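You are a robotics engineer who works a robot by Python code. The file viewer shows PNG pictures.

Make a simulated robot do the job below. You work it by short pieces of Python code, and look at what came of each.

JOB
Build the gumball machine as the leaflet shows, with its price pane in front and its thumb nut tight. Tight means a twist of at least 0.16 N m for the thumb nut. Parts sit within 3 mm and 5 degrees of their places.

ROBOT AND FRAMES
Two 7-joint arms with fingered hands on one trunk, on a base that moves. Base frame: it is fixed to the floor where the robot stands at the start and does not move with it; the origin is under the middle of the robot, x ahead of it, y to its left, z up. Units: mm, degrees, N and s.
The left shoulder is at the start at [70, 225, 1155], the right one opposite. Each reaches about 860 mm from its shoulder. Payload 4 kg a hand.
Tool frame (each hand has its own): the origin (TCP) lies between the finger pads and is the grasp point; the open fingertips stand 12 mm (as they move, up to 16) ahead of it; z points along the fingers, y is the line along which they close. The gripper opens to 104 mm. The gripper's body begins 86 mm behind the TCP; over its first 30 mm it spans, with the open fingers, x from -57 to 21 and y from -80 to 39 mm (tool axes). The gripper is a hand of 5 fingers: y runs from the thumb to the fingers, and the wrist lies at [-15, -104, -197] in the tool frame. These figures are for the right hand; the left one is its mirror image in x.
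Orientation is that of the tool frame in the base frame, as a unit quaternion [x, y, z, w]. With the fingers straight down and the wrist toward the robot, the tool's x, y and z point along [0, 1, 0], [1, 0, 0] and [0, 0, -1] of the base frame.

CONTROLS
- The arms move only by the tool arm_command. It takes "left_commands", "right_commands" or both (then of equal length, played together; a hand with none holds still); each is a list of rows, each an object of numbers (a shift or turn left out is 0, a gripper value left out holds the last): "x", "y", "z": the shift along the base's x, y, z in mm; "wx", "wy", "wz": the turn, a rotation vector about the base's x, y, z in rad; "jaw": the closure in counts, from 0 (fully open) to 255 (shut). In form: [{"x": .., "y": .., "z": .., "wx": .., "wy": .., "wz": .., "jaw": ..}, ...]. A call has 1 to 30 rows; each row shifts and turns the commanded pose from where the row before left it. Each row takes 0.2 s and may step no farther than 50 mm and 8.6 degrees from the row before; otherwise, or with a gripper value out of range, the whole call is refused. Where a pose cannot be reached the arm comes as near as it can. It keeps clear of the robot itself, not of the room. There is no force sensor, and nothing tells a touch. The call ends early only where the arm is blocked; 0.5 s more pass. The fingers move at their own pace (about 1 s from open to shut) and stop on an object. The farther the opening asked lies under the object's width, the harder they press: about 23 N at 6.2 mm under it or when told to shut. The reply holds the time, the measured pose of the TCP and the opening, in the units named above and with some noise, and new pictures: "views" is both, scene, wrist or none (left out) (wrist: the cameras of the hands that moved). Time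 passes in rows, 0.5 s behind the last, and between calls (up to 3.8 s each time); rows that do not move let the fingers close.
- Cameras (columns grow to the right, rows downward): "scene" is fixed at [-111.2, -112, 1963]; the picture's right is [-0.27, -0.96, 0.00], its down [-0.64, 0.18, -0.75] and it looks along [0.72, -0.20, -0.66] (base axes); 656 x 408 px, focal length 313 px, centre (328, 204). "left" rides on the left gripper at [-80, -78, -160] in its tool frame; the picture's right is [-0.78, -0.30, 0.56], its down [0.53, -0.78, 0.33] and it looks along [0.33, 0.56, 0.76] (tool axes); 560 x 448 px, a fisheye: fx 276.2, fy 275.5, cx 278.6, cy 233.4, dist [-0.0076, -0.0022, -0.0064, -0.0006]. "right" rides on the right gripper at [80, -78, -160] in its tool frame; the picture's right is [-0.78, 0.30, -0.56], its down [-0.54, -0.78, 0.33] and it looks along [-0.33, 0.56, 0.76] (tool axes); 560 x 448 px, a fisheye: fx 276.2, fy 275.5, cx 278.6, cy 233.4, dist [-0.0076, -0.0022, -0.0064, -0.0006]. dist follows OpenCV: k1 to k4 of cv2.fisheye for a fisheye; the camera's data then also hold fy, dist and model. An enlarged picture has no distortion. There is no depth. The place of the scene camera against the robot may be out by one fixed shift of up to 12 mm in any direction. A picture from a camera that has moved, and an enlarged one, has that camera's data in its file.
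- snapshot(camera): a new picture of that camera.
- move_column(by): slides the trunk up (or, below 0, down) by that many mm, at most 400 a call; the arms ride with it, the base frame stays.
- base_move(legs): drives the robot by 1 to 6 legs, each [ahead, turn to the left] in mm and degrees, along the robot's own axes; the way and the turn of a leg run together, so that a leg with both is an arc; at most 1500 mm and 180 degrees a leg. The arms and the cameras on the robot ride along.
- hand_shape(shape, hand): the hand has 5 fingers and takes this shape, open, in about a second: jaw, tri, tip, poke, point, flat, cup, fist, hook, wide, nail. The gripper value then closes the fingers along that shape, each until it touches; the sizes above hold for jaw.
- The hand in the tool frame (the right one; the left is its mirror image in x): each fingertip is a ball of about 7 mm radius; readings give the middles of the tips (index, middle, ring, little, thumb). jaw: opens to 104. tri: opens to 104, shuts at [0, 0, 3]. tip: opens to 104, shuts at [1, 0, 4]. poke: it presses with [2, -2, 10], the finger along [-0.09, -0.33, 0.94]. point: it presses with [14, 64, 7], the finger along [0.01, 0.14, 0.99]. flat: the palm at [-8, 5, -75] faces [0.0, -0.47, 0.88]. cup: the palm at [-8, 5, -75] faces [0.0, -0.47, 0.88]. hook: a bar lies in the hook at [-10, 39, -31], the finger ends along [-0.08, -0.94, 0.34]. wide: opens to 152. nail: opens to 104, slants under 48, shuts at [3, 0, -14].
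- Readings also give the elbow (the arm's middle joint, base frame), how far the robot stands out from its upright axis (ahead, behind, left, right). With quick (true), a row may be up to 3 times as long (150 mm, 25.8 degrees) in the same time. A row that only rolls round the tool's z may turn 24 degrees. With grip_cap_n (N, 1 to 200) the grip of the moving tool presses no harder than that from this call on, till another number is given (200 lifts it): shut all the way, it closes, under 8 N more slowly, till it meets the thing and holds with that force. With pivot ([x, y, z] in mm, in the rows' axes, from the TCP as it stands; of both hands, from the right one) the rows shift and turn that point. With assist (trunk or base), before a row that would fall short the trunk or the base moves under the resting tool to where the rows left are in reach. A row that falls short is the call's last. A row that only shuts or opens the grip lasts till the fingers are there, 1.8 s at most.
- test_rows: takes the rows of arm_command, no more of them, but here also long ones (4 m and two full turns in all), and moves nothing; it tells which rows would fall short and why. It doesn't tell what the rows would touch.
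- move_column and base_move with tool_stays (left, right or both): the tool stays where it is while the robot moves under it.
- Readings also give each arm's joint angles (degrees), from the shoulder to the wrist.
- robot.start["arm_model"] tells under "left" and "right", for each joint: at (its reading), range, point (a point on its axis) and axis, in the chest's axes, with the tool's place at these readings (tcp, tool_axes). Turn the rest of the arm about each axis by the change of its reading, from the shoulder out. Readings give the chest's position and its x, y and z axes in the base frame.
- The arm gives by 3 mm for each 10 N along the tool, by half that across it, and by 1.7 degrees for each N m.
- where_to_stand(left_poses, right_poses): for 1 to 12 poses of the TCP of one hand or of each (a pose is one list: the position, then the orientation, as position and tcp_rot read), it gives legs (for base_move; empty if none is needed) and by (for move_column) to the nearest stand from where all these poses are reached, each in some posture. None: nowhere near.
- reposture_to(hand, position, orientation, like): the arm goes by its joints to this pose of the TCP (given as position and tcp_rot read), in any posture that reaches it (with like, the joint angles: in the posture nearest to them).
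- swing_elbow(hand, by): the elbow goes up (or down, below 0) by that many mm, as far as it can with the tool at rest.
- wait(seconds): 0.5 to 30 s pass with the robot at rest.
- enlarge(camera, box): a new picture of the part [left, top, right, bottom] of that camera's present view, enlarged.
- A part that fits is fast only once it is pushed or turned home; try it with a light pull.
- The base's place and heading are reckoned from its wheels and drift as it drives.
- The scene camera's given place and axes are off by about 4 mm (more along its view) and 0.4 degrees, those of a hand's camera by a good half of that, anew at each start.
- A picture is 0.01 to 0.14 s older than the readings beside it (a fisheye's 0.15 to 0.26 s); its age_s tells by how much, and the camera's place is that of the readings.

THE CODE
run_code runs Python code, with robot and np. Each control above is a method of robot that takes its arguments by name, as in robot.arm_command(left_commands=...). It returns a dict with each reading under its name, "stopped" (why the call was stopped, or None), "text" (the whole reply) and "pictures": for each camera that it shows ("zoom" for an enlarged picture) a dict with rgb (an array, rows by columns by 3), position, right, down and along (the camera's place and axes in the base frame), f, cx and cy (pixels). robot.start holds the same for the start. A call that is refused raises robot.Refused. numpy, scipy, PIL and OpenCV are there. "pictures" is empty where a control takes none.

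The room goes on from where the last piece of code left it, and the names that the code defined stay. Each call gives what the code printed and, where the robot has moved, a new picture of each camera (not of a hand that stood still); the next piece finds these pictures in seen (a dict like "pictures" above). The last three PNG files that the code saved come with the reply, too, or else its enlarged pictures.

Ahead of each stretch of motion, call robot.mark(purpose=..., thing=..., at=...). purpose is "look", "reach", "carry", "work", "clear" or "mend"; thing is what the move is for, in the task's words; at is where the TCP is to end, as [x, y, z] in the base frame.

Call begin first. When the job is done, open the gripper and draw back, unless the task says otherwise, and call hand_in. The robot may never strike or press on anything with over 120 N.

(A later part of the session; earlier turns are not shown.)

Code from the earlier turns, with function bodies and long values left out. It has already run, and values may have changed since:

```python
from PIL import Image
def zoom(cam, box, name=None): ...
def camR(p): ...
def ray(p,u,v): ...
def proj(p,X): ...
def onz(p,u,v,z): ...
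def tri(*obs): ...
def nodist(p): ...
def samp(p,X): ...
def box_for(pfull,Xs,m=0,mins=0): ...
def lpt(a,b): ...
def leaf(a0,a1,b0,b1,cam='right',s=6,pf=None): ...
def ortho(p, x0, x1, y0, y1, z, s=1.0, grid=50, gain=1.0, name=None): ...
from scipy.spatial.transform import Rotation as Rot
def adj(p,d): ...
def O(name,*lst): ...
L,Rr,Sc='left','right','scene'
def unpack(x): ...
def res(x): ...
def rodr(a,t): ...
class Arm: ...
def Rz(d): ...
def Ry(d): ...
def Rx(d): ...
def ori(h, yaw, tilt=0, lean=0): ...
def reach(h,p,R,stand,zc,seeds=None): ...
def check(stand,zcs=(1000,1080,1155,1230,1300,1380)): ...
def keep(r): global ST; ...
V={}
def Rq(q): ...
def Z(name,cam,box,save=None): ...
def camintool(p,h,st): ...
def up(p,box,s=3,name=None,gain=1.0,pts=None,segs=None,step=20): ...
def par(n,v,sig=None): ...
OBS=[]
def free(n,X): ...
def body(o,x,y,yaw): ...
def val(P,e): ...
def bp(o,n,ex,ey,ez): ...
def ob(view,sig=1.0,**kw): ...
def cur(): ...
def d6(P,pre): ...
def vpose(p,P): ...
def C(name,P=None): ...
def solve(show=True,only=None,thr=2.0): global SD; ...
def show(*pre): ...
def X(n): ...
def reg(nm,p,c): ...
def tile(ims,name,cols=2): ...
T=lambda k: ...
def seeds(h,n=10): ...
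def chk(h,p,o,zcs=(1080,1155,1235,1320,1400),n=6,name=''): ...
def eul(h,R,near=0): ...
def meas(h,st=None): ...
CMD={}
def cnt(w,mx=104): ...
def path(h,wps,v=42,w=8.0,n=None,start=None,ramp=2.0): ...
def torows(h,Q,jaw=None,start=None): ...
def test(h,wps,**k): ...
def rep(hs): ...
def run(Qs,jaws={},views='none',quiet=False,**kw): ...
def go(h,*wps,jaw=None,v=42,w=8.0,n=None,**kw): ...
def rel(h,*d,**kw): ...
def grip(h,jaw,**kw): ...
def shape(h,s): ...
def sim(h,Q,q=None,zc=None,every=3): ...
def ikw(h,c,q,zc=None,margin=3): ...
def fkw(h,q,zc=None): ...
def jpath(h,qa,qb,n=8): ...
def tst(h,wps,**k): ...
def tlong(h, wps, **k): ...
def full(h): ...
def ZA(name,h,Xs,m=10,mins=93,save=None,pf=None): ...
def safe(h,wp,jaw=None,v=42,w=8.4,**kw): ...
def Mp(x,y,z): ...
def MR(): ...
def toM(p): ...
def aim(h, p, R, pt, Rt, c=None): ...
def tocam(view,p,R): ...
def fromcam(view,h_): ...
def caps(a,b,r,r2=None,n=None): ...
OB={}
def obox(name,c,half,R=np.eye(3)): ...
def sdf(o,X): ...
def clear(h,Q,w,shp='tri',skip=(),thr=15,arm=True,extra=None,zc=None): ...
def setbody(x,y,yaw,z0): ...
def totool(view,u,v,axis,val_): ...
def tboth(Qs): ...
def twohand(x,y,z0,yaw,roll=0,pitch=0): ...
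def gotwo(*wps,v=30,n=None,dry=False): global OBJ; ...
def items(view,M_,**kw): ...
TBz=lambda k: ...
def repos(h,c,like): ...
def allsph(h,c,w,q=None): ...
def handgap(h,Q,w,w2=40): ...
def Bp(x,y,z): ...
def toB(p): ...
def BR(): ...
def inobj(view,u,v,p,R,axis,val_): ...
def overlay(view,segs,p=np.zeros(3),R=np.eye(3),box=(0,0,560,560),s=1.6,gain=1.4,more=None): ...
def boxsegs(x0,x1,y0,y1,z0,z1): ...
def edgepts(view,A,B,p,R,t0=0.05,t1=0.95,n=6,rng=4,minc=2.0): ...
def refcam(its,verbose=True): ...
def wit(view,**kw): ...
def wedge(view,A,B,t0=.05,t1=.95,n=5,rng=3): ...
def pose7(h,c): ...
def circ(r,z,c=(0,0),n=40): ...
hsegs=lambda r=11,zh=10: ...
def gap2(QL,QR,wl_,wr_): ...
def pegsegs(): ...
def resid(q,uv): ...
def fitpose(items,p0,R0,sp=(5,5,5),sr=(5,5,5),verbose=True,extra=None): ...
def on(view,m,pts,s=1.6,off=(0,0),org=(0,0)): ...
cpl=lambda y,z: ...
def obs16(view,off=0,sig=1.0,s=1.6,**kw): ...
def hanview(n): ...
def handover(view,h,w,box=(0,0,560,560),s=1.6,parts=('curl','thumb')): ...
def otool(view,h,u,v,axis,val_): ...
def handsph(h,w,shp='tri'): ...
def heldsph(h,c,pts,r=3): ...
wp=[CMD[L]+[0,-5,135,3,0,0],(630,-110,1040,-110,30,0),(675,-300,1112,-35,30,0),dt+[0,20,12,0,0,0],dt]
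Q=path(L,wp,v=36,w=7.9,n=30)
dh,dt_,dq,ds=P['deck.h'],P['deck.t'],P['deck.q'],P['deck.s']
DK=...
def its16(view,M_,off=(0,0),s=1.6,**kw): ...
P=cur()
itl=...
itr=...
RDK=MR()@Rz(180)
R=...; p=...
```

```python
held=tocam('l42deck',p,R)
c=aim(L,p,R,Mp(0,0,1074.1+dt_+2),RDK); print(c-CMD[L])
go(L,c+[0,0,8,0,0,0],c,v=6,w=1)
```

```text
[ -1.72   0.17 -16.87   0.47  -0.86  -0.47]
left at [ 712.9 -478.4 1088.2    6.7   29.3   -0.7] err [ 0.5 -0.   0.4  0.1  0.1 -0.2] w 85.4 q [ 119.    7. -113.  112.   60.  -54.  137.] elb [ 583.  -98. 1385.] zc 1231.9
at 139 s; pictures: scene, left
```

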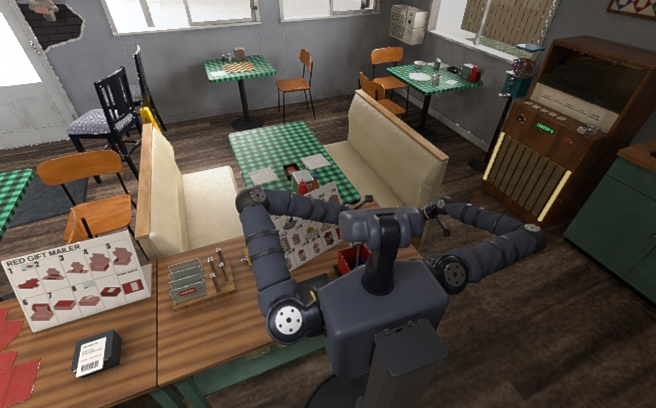

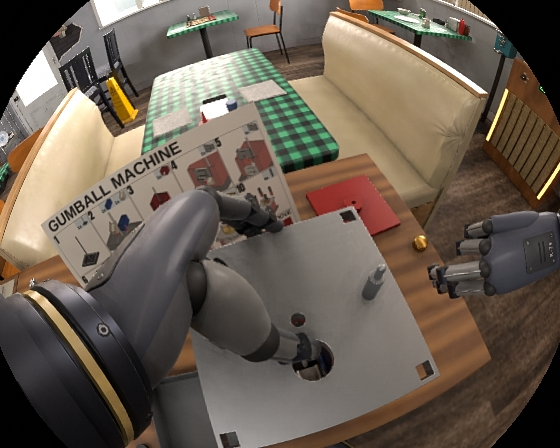

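```python
Z('l43hole',L,[255,275,348,368]);ZA('r43rod',Rr,[X('rod')])
p,R=fromcam('l43hole',held)
rods=[(np.array(circ(r,0))+Mp(0,0,z)).tolist() for r,z in((3,1074.1),(4,1073.1))]
tile([overlay('l43hole',[circ(5.2,0),circ(5.2,-dt_)],p,R,box=(170,160,330,350),s=4,more=rods),overlay('r43rod',[circ(5.2,-dt_)]+boxsegs(-dh,dh,-dh,dh,-dt_,0),p,R,more=rods)],'z1.png'); print(toM(p))
```

```text
[  -0.32    0.6  1089.87]
at 139 s; pictures: z1.png
```

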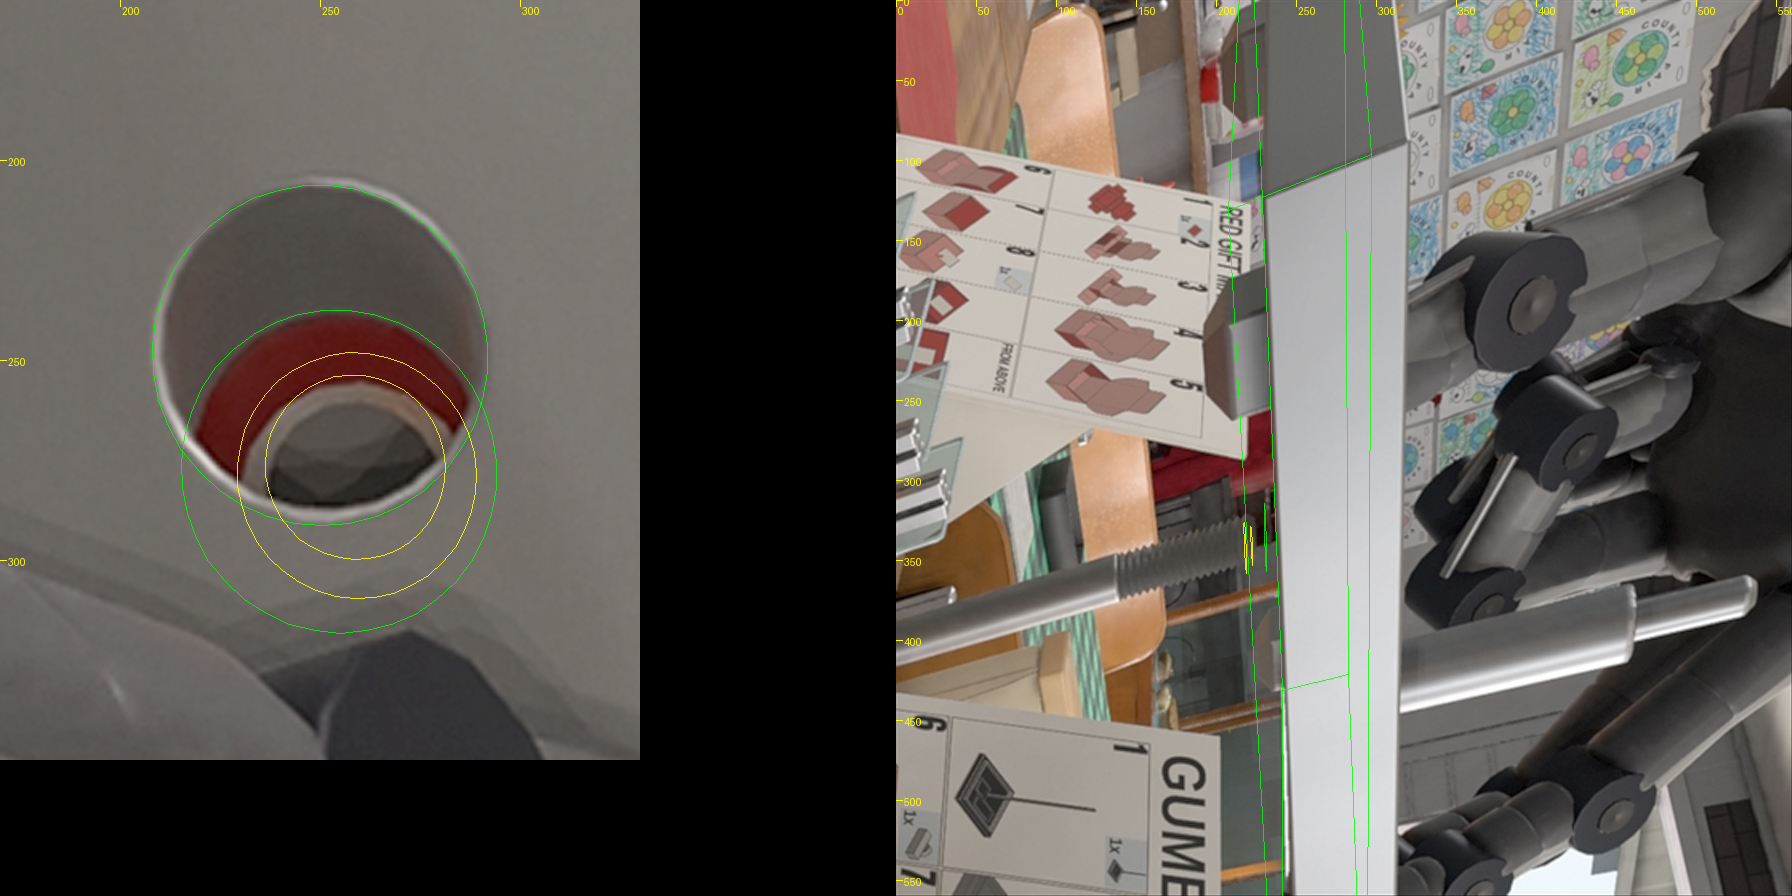

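```python
Z('l43deck',L,[215,195,445,448]);ZA('r43deck',Rr,[Mp(sx*75,sy*75,1083) for sx in(-1,1) for sy in(-1,1)]+[X('rod')],m=10)
print(V['r42rod']['position'],V['r43rod']['position'],V['r42rod']['along'].tolist(),V['r43rod']['along'].tolist(),V['r42rod']['cx'],V['r43rod']['cx'],V['r42rod']['cy'],V['r43rod']['cy'])
print(V['l42hole']['position'],V['l43hole']['position'],Rot.from_matrix(R).as_euler('xyz',degrees=True))
tile([overlay(k,boxsegs(-dh,dh,-dh,dh,-dt_,0),p,R,more=rods) for k in('l43deck','r43deck')],'z1.png')
```

```text
[ 570.5 -781.2 1082.8] [ 570.5 -781.1 1082.8] [0.658, 0.572, -0.4898] [0.658, 0.572, -0.4897] -228.4 -228.4 891.8 891.8
[ 635.1 -475.7 1283.5] [ 636.3 -478.9 1268.1] [  -0.22   -0.45 -173.75]
at 139 s; pictures: z1.png
```

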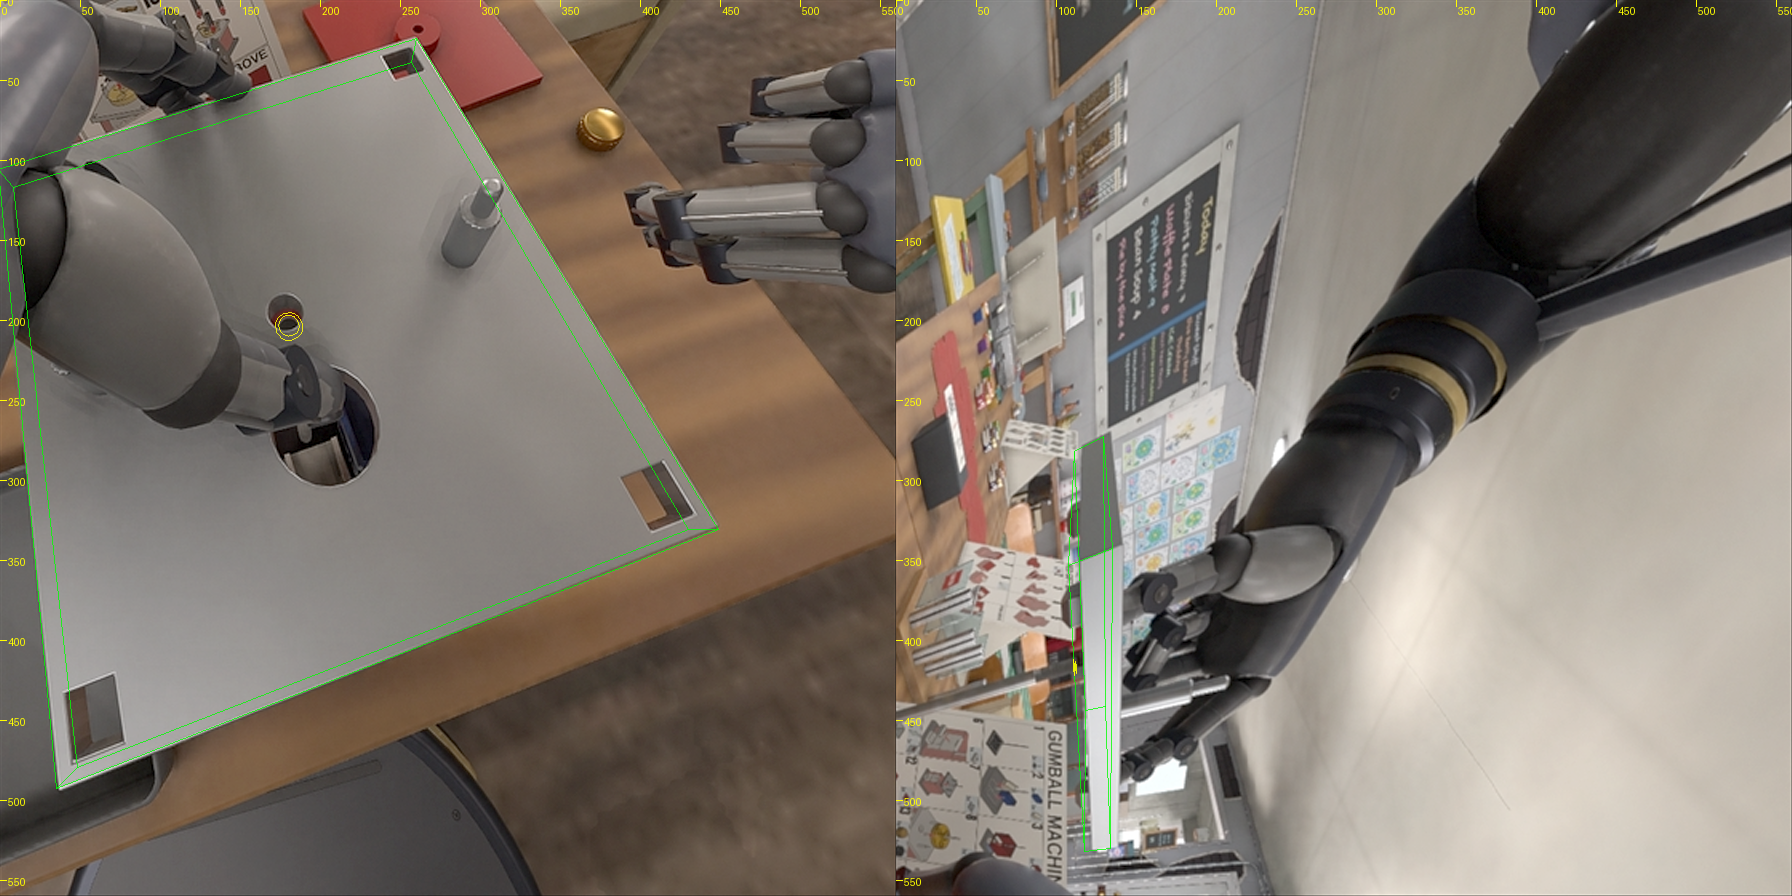

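```python
c=CMD[L]+[0.35,-0.65,0,0,0,0]
go(L,c+[0,0,-2,0,0,0],c+[0,0,-14,0,0,0],v=5)
Z('l44hole',L,[255,275,348,368],'z1.png');
```

```text
left at [ 712.4 -480.4 1073.4    6.7   29.3   -0.7] err [-0.3 -1.4 -0.4  0.1  0.1 -0.2] w 85.4 q [ 117.    6. -114.  112.   57.  -54.  139.] elb [ 591. -104. 1372.] zc 1231.9
at 141 s; pictures: scene, left, z1.png
```

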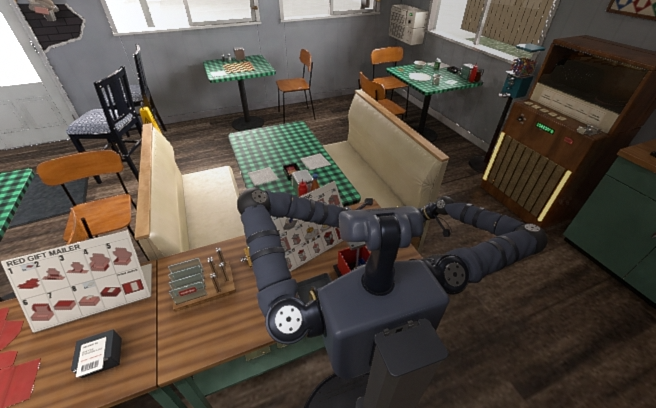

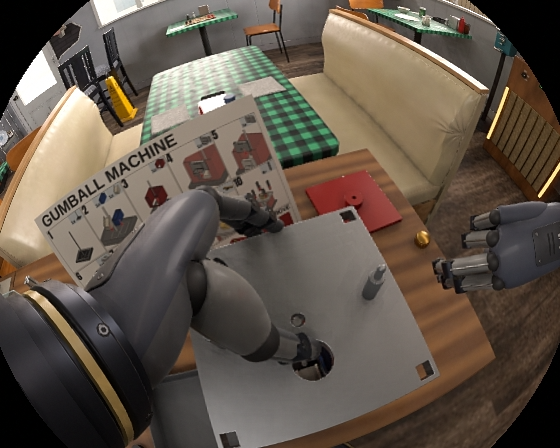

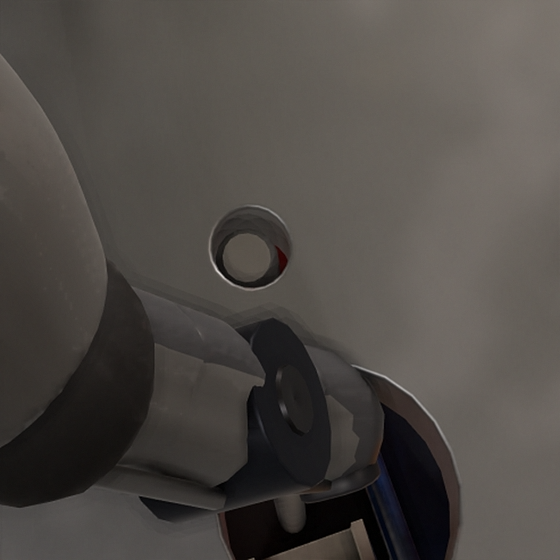

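```python
rel(L,0,0.4,-142,v=20)
```

```text
left at [ 712.4 -477.5  932.1    6.7   29.3   -0.7] err [-0.3  1.1  0.3  0.1  0.1 -0.2] w 85.4 q [  88.    8. -113.  107.   31.  -62.  138.] elb [ 622.  -97. 1216.] zc 1234.5
at 143 s; pictures: scene, left
```

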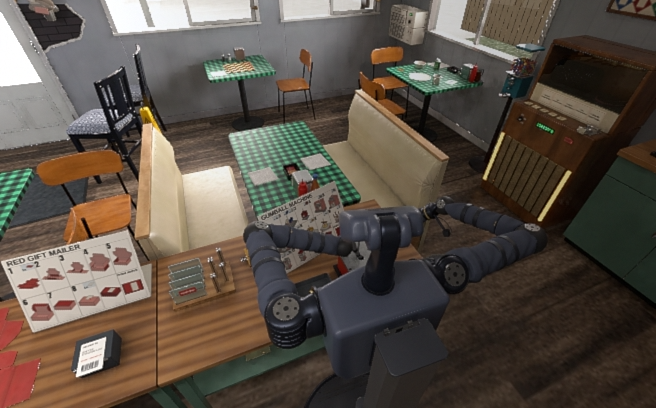

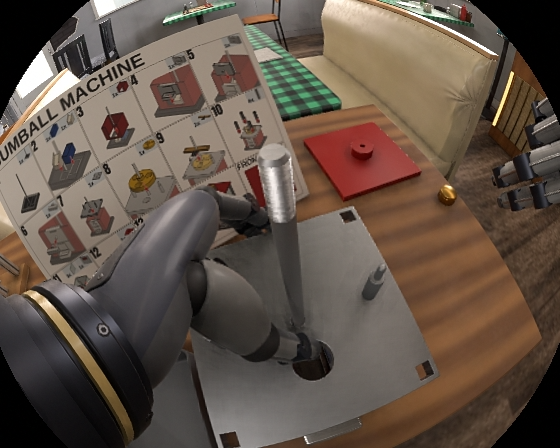

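```python
Z('l45deck',L,[215,195,445,448]);ZA('r45deck',Rr,[Mp(sx*75,sy*75,z) for sx in(-1,1) for sy in(-1,1) for z in (890,935)],m=6)
p,R=fromcam('l45deck',held); print(toM(p),Rot.from_matrix(R).as_euler('xyz',degrees=True))
more=[[X('BOR'),X('BIR')],[X('BOR'),Bp(-62.63,-62.63,800)],[Bp(62.63,-62.63,906),Bp(62.63,-62.63,800)]]
tile([overlay(k,boxsegs(-dh,dh,-dh,dh,-dt_,0),p,R,more=more) for k in('l45deck','r45deck')],'z1.png')
```

```text
[  0.63   1.09 933.22] [  -0.22   -0.39 -173.79]
at 143 s; pictures: z1.png
```

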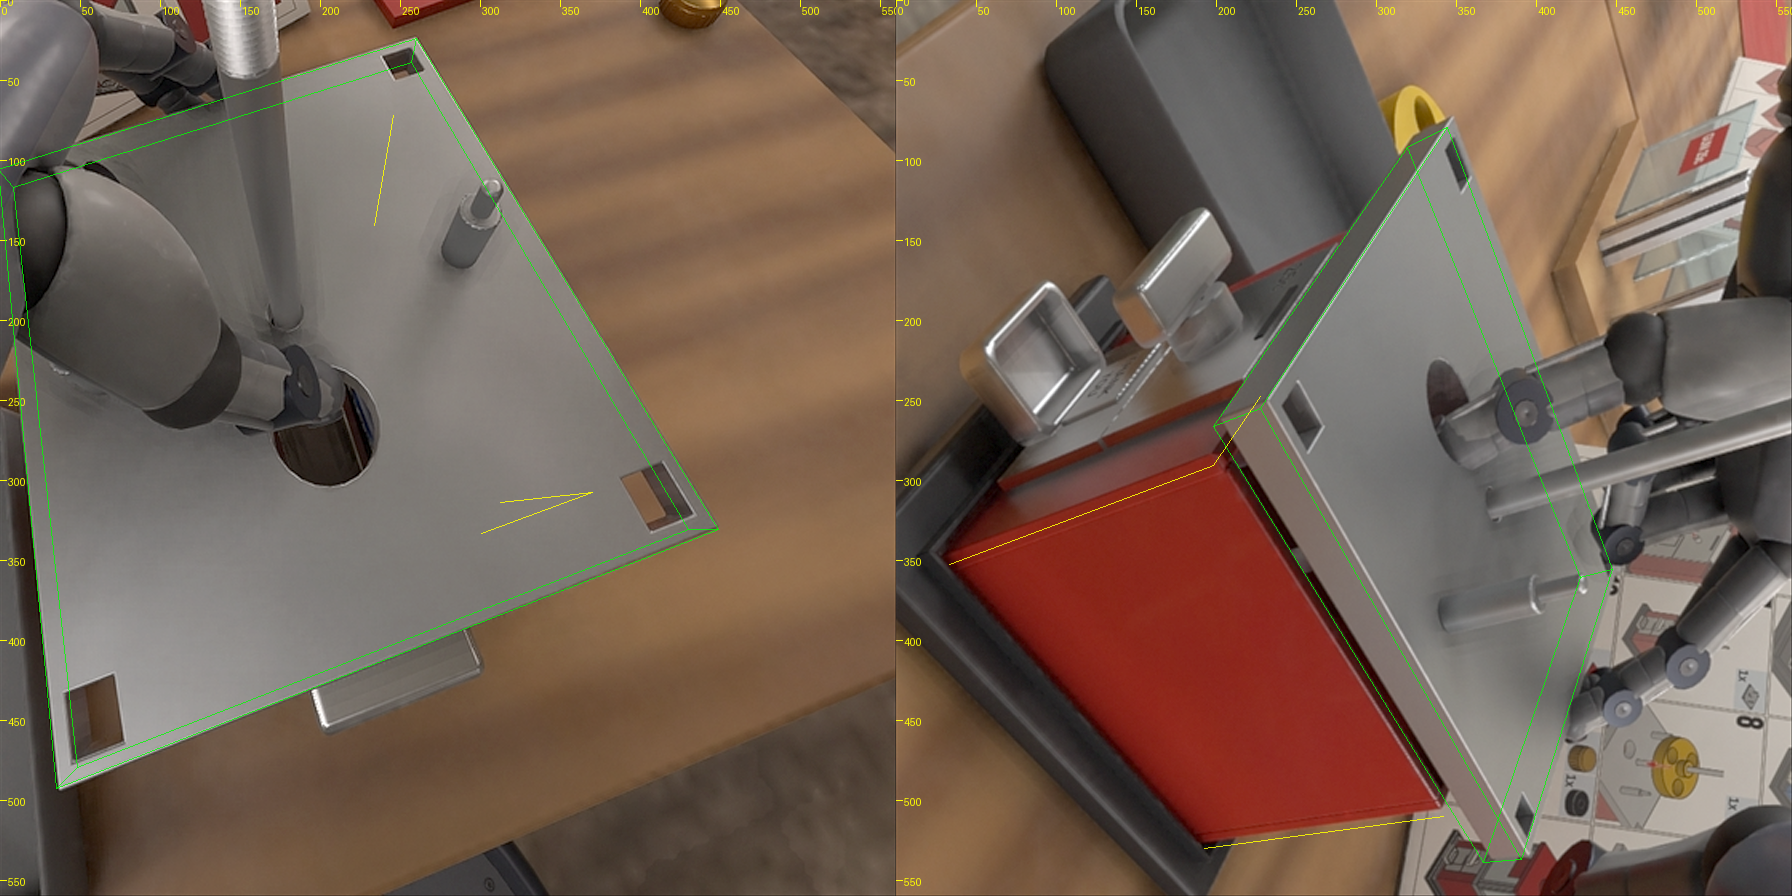

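```python
rel(L,0,-0.3,-15,v=5)
Z('l46deck',L,[215,195,445,448]);ZA('r46deck',Rr,[Mp(sx*75,sy*75,z) for sx in(-1,1) for sy in(-1,1) for z in (890,935)],m=6)
tile([overlay(k,boxsegs(-dh,dh,-dh,dh,-dt_,0),Bp(0,0,920.2),RDK,more=more) for k in('l46deck','r46deck')],'z1.png'); print(V['r46deck']['position'],V['r38body']['position'],V['r46deck']['along'].tolist(),V['r38body']['along'].tolist())
```

```text
left at [ 712.4 -479.3  918.6    6.7   29.3   -0.7] err [-0.3 -0.4  1.8  0.1  0.1 -0.2] w 85.5 q [  85.    8. -112.  106.   29.  -63.  136.] elb [ 619.  -93. 1196.] zc 1232.0
[ 570.2 -781.  1083.1] [ 571.7 -780.2 1082.1] [0.6583, 0.572, -0.4893] [0.6587, 0.5712, -0.4897]
at 144 s; pictures: scene, left, z1.png
```

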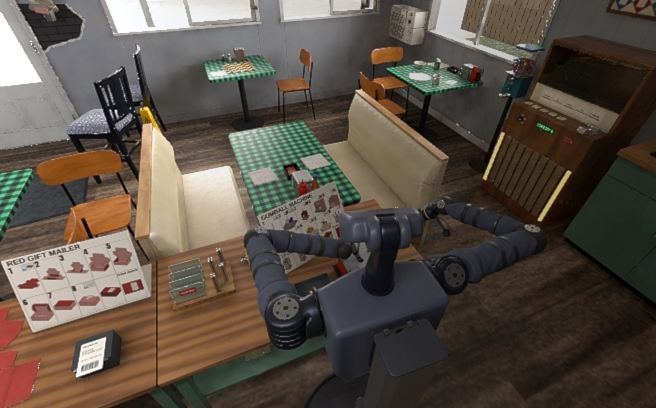

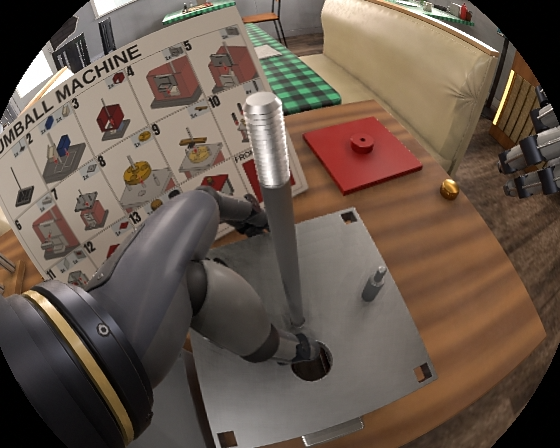

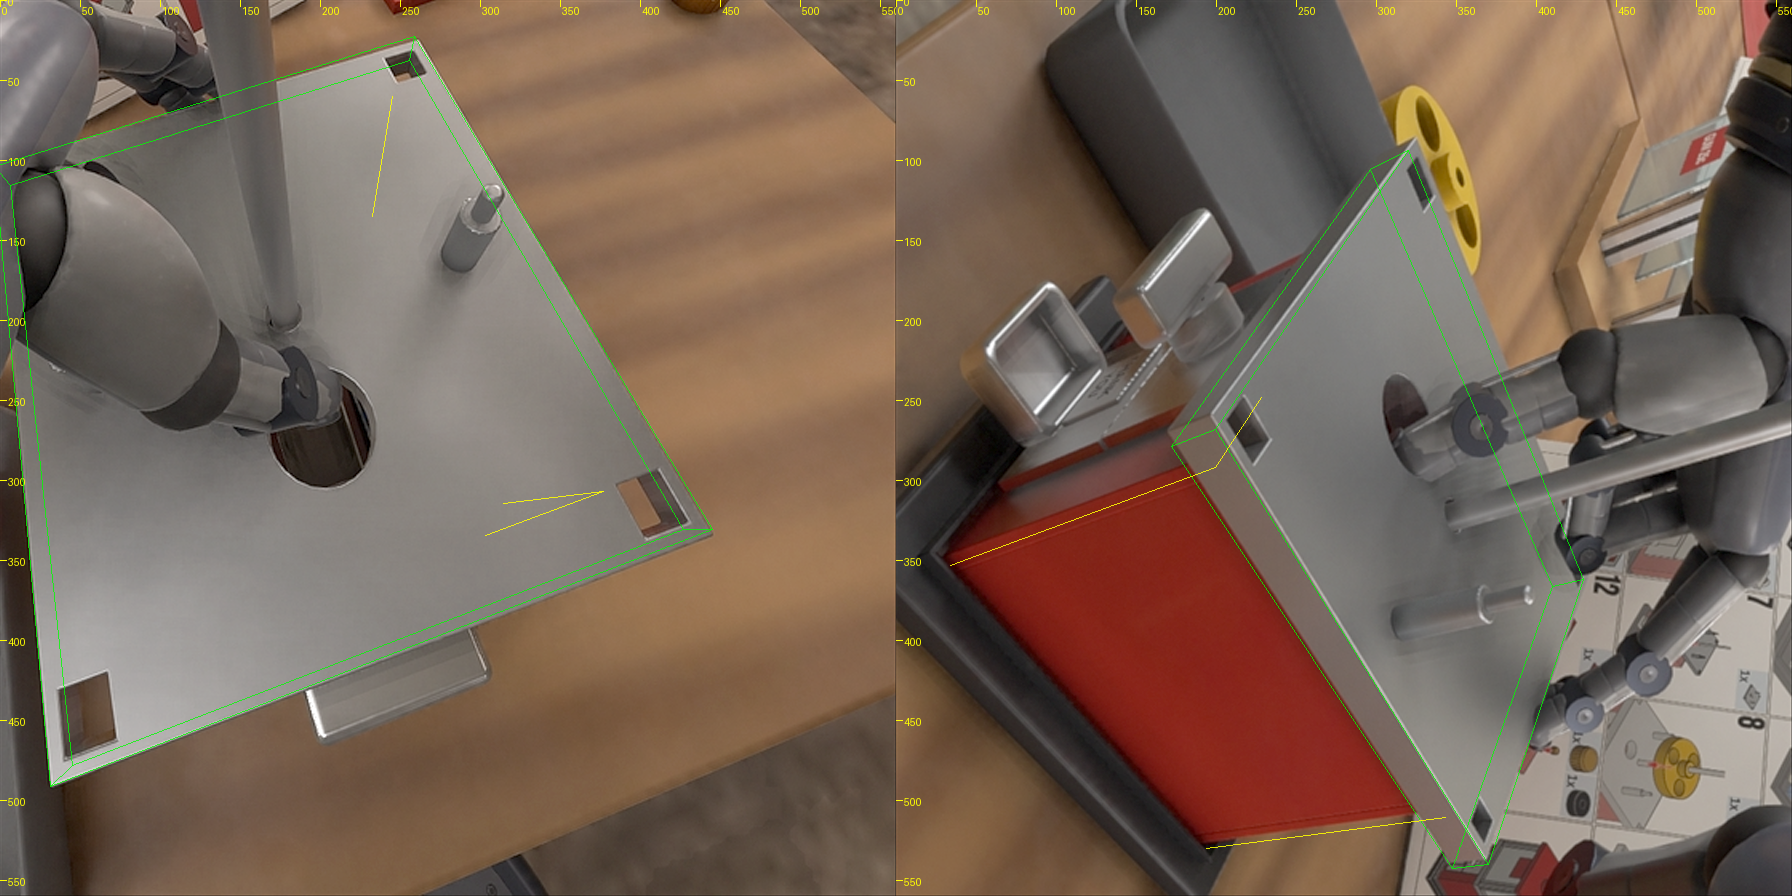

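```python
import inspect
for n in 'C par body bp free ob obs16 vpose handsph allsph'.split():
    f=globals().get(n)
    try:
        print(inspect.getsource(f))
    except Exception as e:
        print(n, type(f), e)
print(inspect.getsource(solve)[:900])
pl=full(L); pr=full(Rr); ps=full(Sc)
tile([Image.fromarray(pl['rgb']),Image.fromarray(pr['rgb']),Image.fromarray(ps['rgb'])],'a.png')
print(OB.keys())
```

```text
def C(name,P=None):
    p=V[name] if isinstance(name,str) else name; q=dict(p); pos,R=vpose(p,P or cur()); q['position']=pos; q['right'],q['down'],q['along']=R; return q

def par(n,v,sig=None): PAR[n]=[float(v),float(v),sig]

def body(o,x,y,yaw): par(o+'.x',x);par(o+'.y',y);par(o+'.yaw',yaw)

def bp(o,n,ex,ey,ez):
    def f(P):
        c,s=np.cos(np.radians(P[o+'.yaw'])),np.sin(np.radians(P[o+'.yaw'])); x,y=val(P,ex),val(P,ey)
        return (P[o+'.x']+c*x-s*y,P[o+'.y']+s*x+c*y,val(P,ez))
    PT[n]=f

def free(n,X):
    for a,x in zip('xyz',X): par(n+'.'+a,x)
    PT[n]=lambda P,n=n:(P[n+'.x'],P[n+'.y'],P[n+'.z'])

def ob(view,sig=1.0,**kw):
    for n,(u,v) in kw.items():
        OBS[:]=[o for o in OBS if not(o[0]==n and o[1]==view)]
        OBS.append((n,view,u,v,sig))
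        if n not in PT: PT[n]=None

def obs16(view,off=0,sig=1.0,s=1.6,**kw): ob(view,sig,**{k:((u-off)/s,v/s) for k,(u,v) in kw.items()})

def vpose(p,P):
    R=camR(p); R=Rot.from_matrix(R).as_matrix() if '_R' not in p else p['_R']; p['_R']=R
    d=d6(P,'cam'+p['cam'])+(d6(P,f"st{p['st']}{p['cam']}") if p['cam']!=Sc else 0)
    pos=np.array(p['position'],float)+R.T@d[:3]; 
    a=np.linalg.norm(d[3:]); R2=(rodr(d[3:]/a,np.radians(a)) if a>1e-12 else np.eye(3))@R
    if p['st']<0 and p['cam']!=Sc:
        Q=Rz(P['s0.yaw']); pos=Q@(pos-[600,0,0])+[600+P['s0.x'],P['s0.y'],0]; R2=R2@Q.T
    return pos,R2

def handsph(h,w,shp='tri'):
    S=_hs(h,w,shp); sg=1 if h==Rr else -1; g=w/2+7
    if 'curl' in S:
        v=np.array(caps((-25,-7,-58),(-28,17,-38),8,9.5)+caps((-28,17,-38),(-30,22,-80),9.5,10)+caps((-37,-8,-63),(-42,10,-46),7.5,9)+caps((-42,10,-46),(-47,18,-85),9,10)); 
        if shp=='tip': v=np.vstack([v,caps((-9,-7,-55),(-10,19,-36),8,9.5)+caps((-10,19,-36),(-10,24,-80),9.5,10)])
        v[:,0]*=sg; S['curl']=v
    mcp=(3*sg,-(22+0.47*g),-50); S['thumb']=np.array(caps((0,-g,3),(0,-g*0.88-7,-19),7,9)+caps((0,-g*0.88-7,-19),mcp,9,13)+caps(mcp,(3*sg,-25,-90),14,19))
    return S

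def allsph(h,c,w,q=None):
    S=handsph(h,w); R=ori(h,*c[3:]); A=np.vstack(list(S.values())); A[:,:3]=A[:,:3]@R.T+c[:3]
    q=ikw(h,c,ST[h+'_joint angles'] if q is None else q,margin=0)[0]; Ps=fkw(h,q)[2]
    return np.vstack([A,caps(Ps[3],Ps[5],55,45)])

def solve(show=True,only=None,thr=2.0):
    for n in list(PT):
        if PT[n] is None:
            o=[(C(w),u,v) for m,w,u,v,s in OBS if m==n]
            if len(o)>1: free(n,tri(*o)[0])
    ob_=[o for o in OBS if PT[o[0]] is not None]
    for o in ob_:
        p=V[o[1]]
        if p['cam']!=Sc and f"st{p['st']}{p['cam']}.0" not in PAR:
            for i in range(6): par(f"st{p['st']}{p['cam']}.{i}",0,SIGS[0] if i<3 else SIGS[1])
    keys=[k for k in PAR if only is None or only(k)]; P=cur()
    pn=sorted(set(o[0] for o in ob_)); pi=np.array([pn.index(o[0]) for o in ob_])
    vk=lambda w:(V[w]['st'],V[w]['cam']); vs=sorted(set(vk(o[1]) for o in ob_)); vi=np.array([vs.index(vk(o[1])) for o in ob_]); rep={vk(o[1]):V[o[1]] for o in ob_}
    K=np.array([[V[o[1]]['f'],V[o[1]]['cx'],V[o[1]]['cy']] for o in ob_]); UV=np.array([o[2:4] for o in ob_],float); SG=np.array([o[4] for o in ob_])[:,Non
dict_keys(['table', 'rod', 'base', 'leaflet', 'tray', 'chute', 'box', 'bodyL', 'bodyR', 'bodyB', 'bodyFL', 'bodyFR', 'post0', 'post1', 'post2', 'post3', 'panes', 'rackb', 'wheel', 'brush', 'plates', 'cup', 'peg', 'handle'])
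at 144 s; pictures: a.png
```

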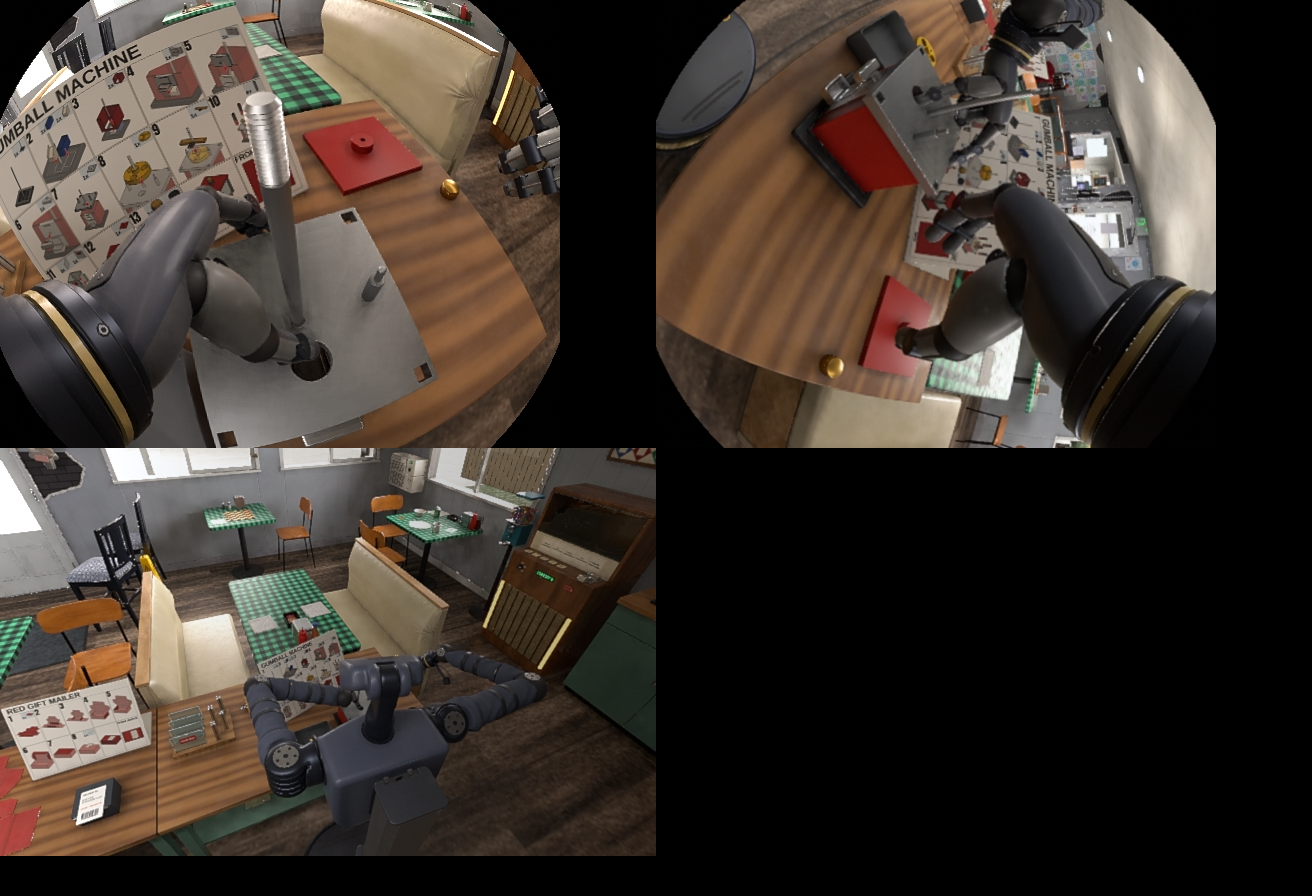

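```python
a=Z('tmp',L,(105,120,200,215)); a1=Image.fromarray(a['rgb'])
a=Z('tmp',L,(160,95,255,190)); a2=Image.fromarray(a['rgb'])
a=Z('r47deck',Rr,(120,30,320,230)); a3=Image.fromarray(a['rgb'])
a=Z('l47nut',L,(403,141,496,234)); a4=Image.fromarray(a['rgb'])
a=Z('r47nut',Rr,(130,320,223,413)); a5=Image.fromarray(a['rgb'])
a=Z('l47lid',L,(295,90,425,220)); a6=Image.fromarray(a['rgb'])
a=Z('r47lid',Rr,(180,260,310,390)); a7=Image.fromarray(a['rgb'])
tile([a1,a2,a3],'a.png',cols=3); tile([a4,a5,a6,a7],'b.png')
print(a1.size,a3.size)
```

```text
(560, 560) (560, 560)
at 144 s; pictures: a.png, b.png
```

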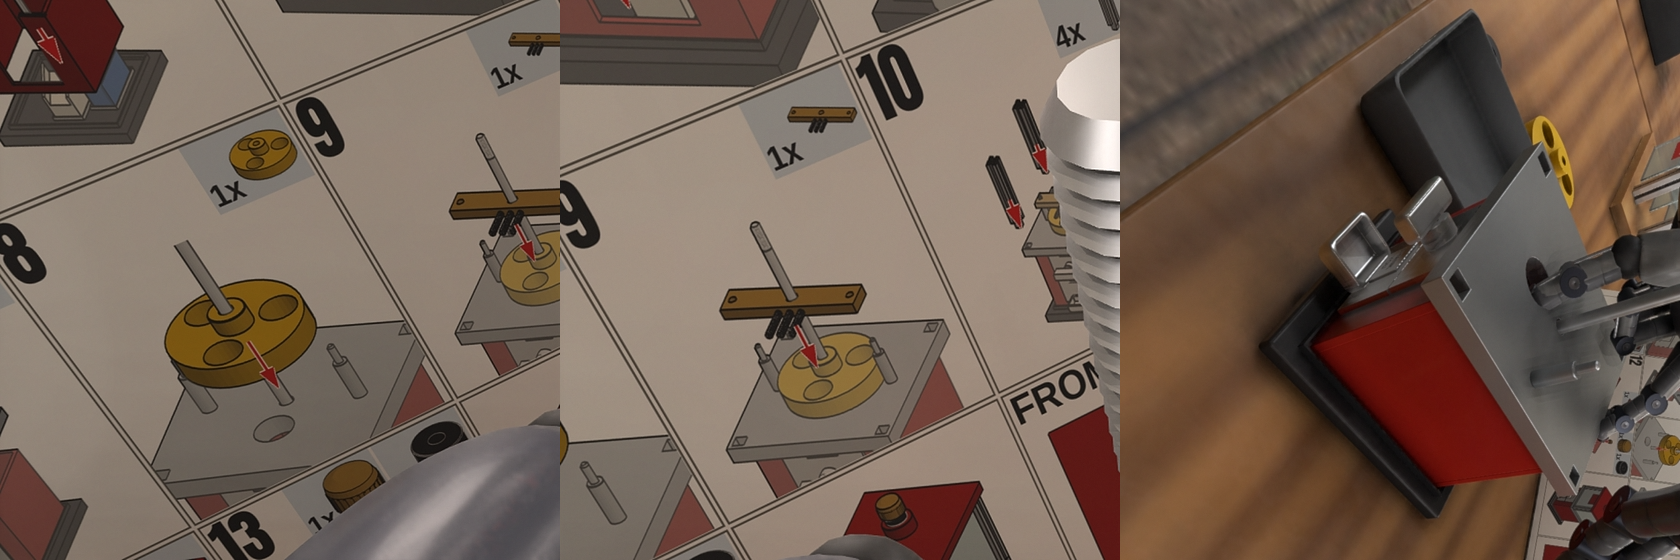

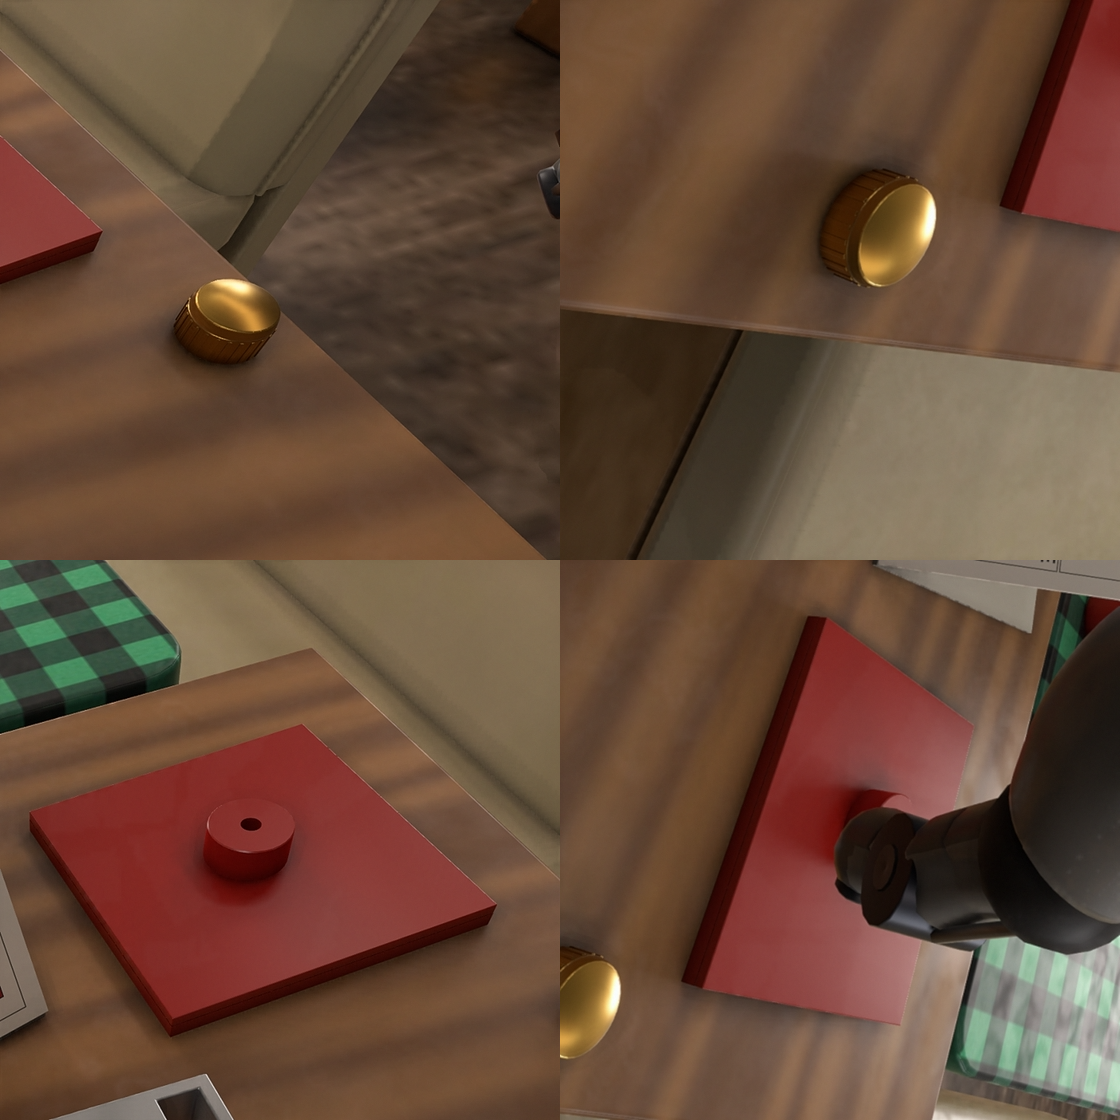

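```python
ims=[]
for w in ['r0wheel','l1wheel','l24wheel']:
    p=V[w]; print(w,p['rgb'].shape,np.round(C(w)['position']),round(p['f']),proj(C(w),X('wh')).round(1))
    ims.append(up(p,(0,0,560,560),1.6,gain=1.3,step=50))
tile(ims[:2],'a.png'); ims[2].save('b.png')
print(X('wh'),X('wa'))
print([o for o in OBS if o[0] in('wh','wa')])
```

```text
r0wheel (560, 560, 3) [ 367. -156. 1176.] 1277 [289.  172.7]
l1wheel (560, 560, 3) [ 622. -282. 1300.] 943 [169.6 161.1]
l24wheel (560, 560, 3) [ 735. -126. 1021.] 305 [139.8 244.5]
[ 651.15 -117.46  808.1 ] [ 548.03 -151.12  790.49]
[('wh', 'l0deck', 506, 16, 1.2), ('wh', 'r0wheel', 288.5, 172, 1.2), ('wh', 'sB', 584, 188, 1.2), ('wa', 'r0wheel', 205.5, 481, 1.2), ('wa', 'sB', 636, 277, 1.2), ('wh', 'l1deck', 543.5, 97, 1.0), ('wh', 'l1wheel', 169.5, 161, 1.0), ('wa', 'l1wheel', 363.5, 397, 1.0), ('wh', 'l2deck', 94.5, 327, 1.0), ('wh', 'l24wheel', 141, 245, 1.0)]
at 144 s; pictures: a.png, b.png
```

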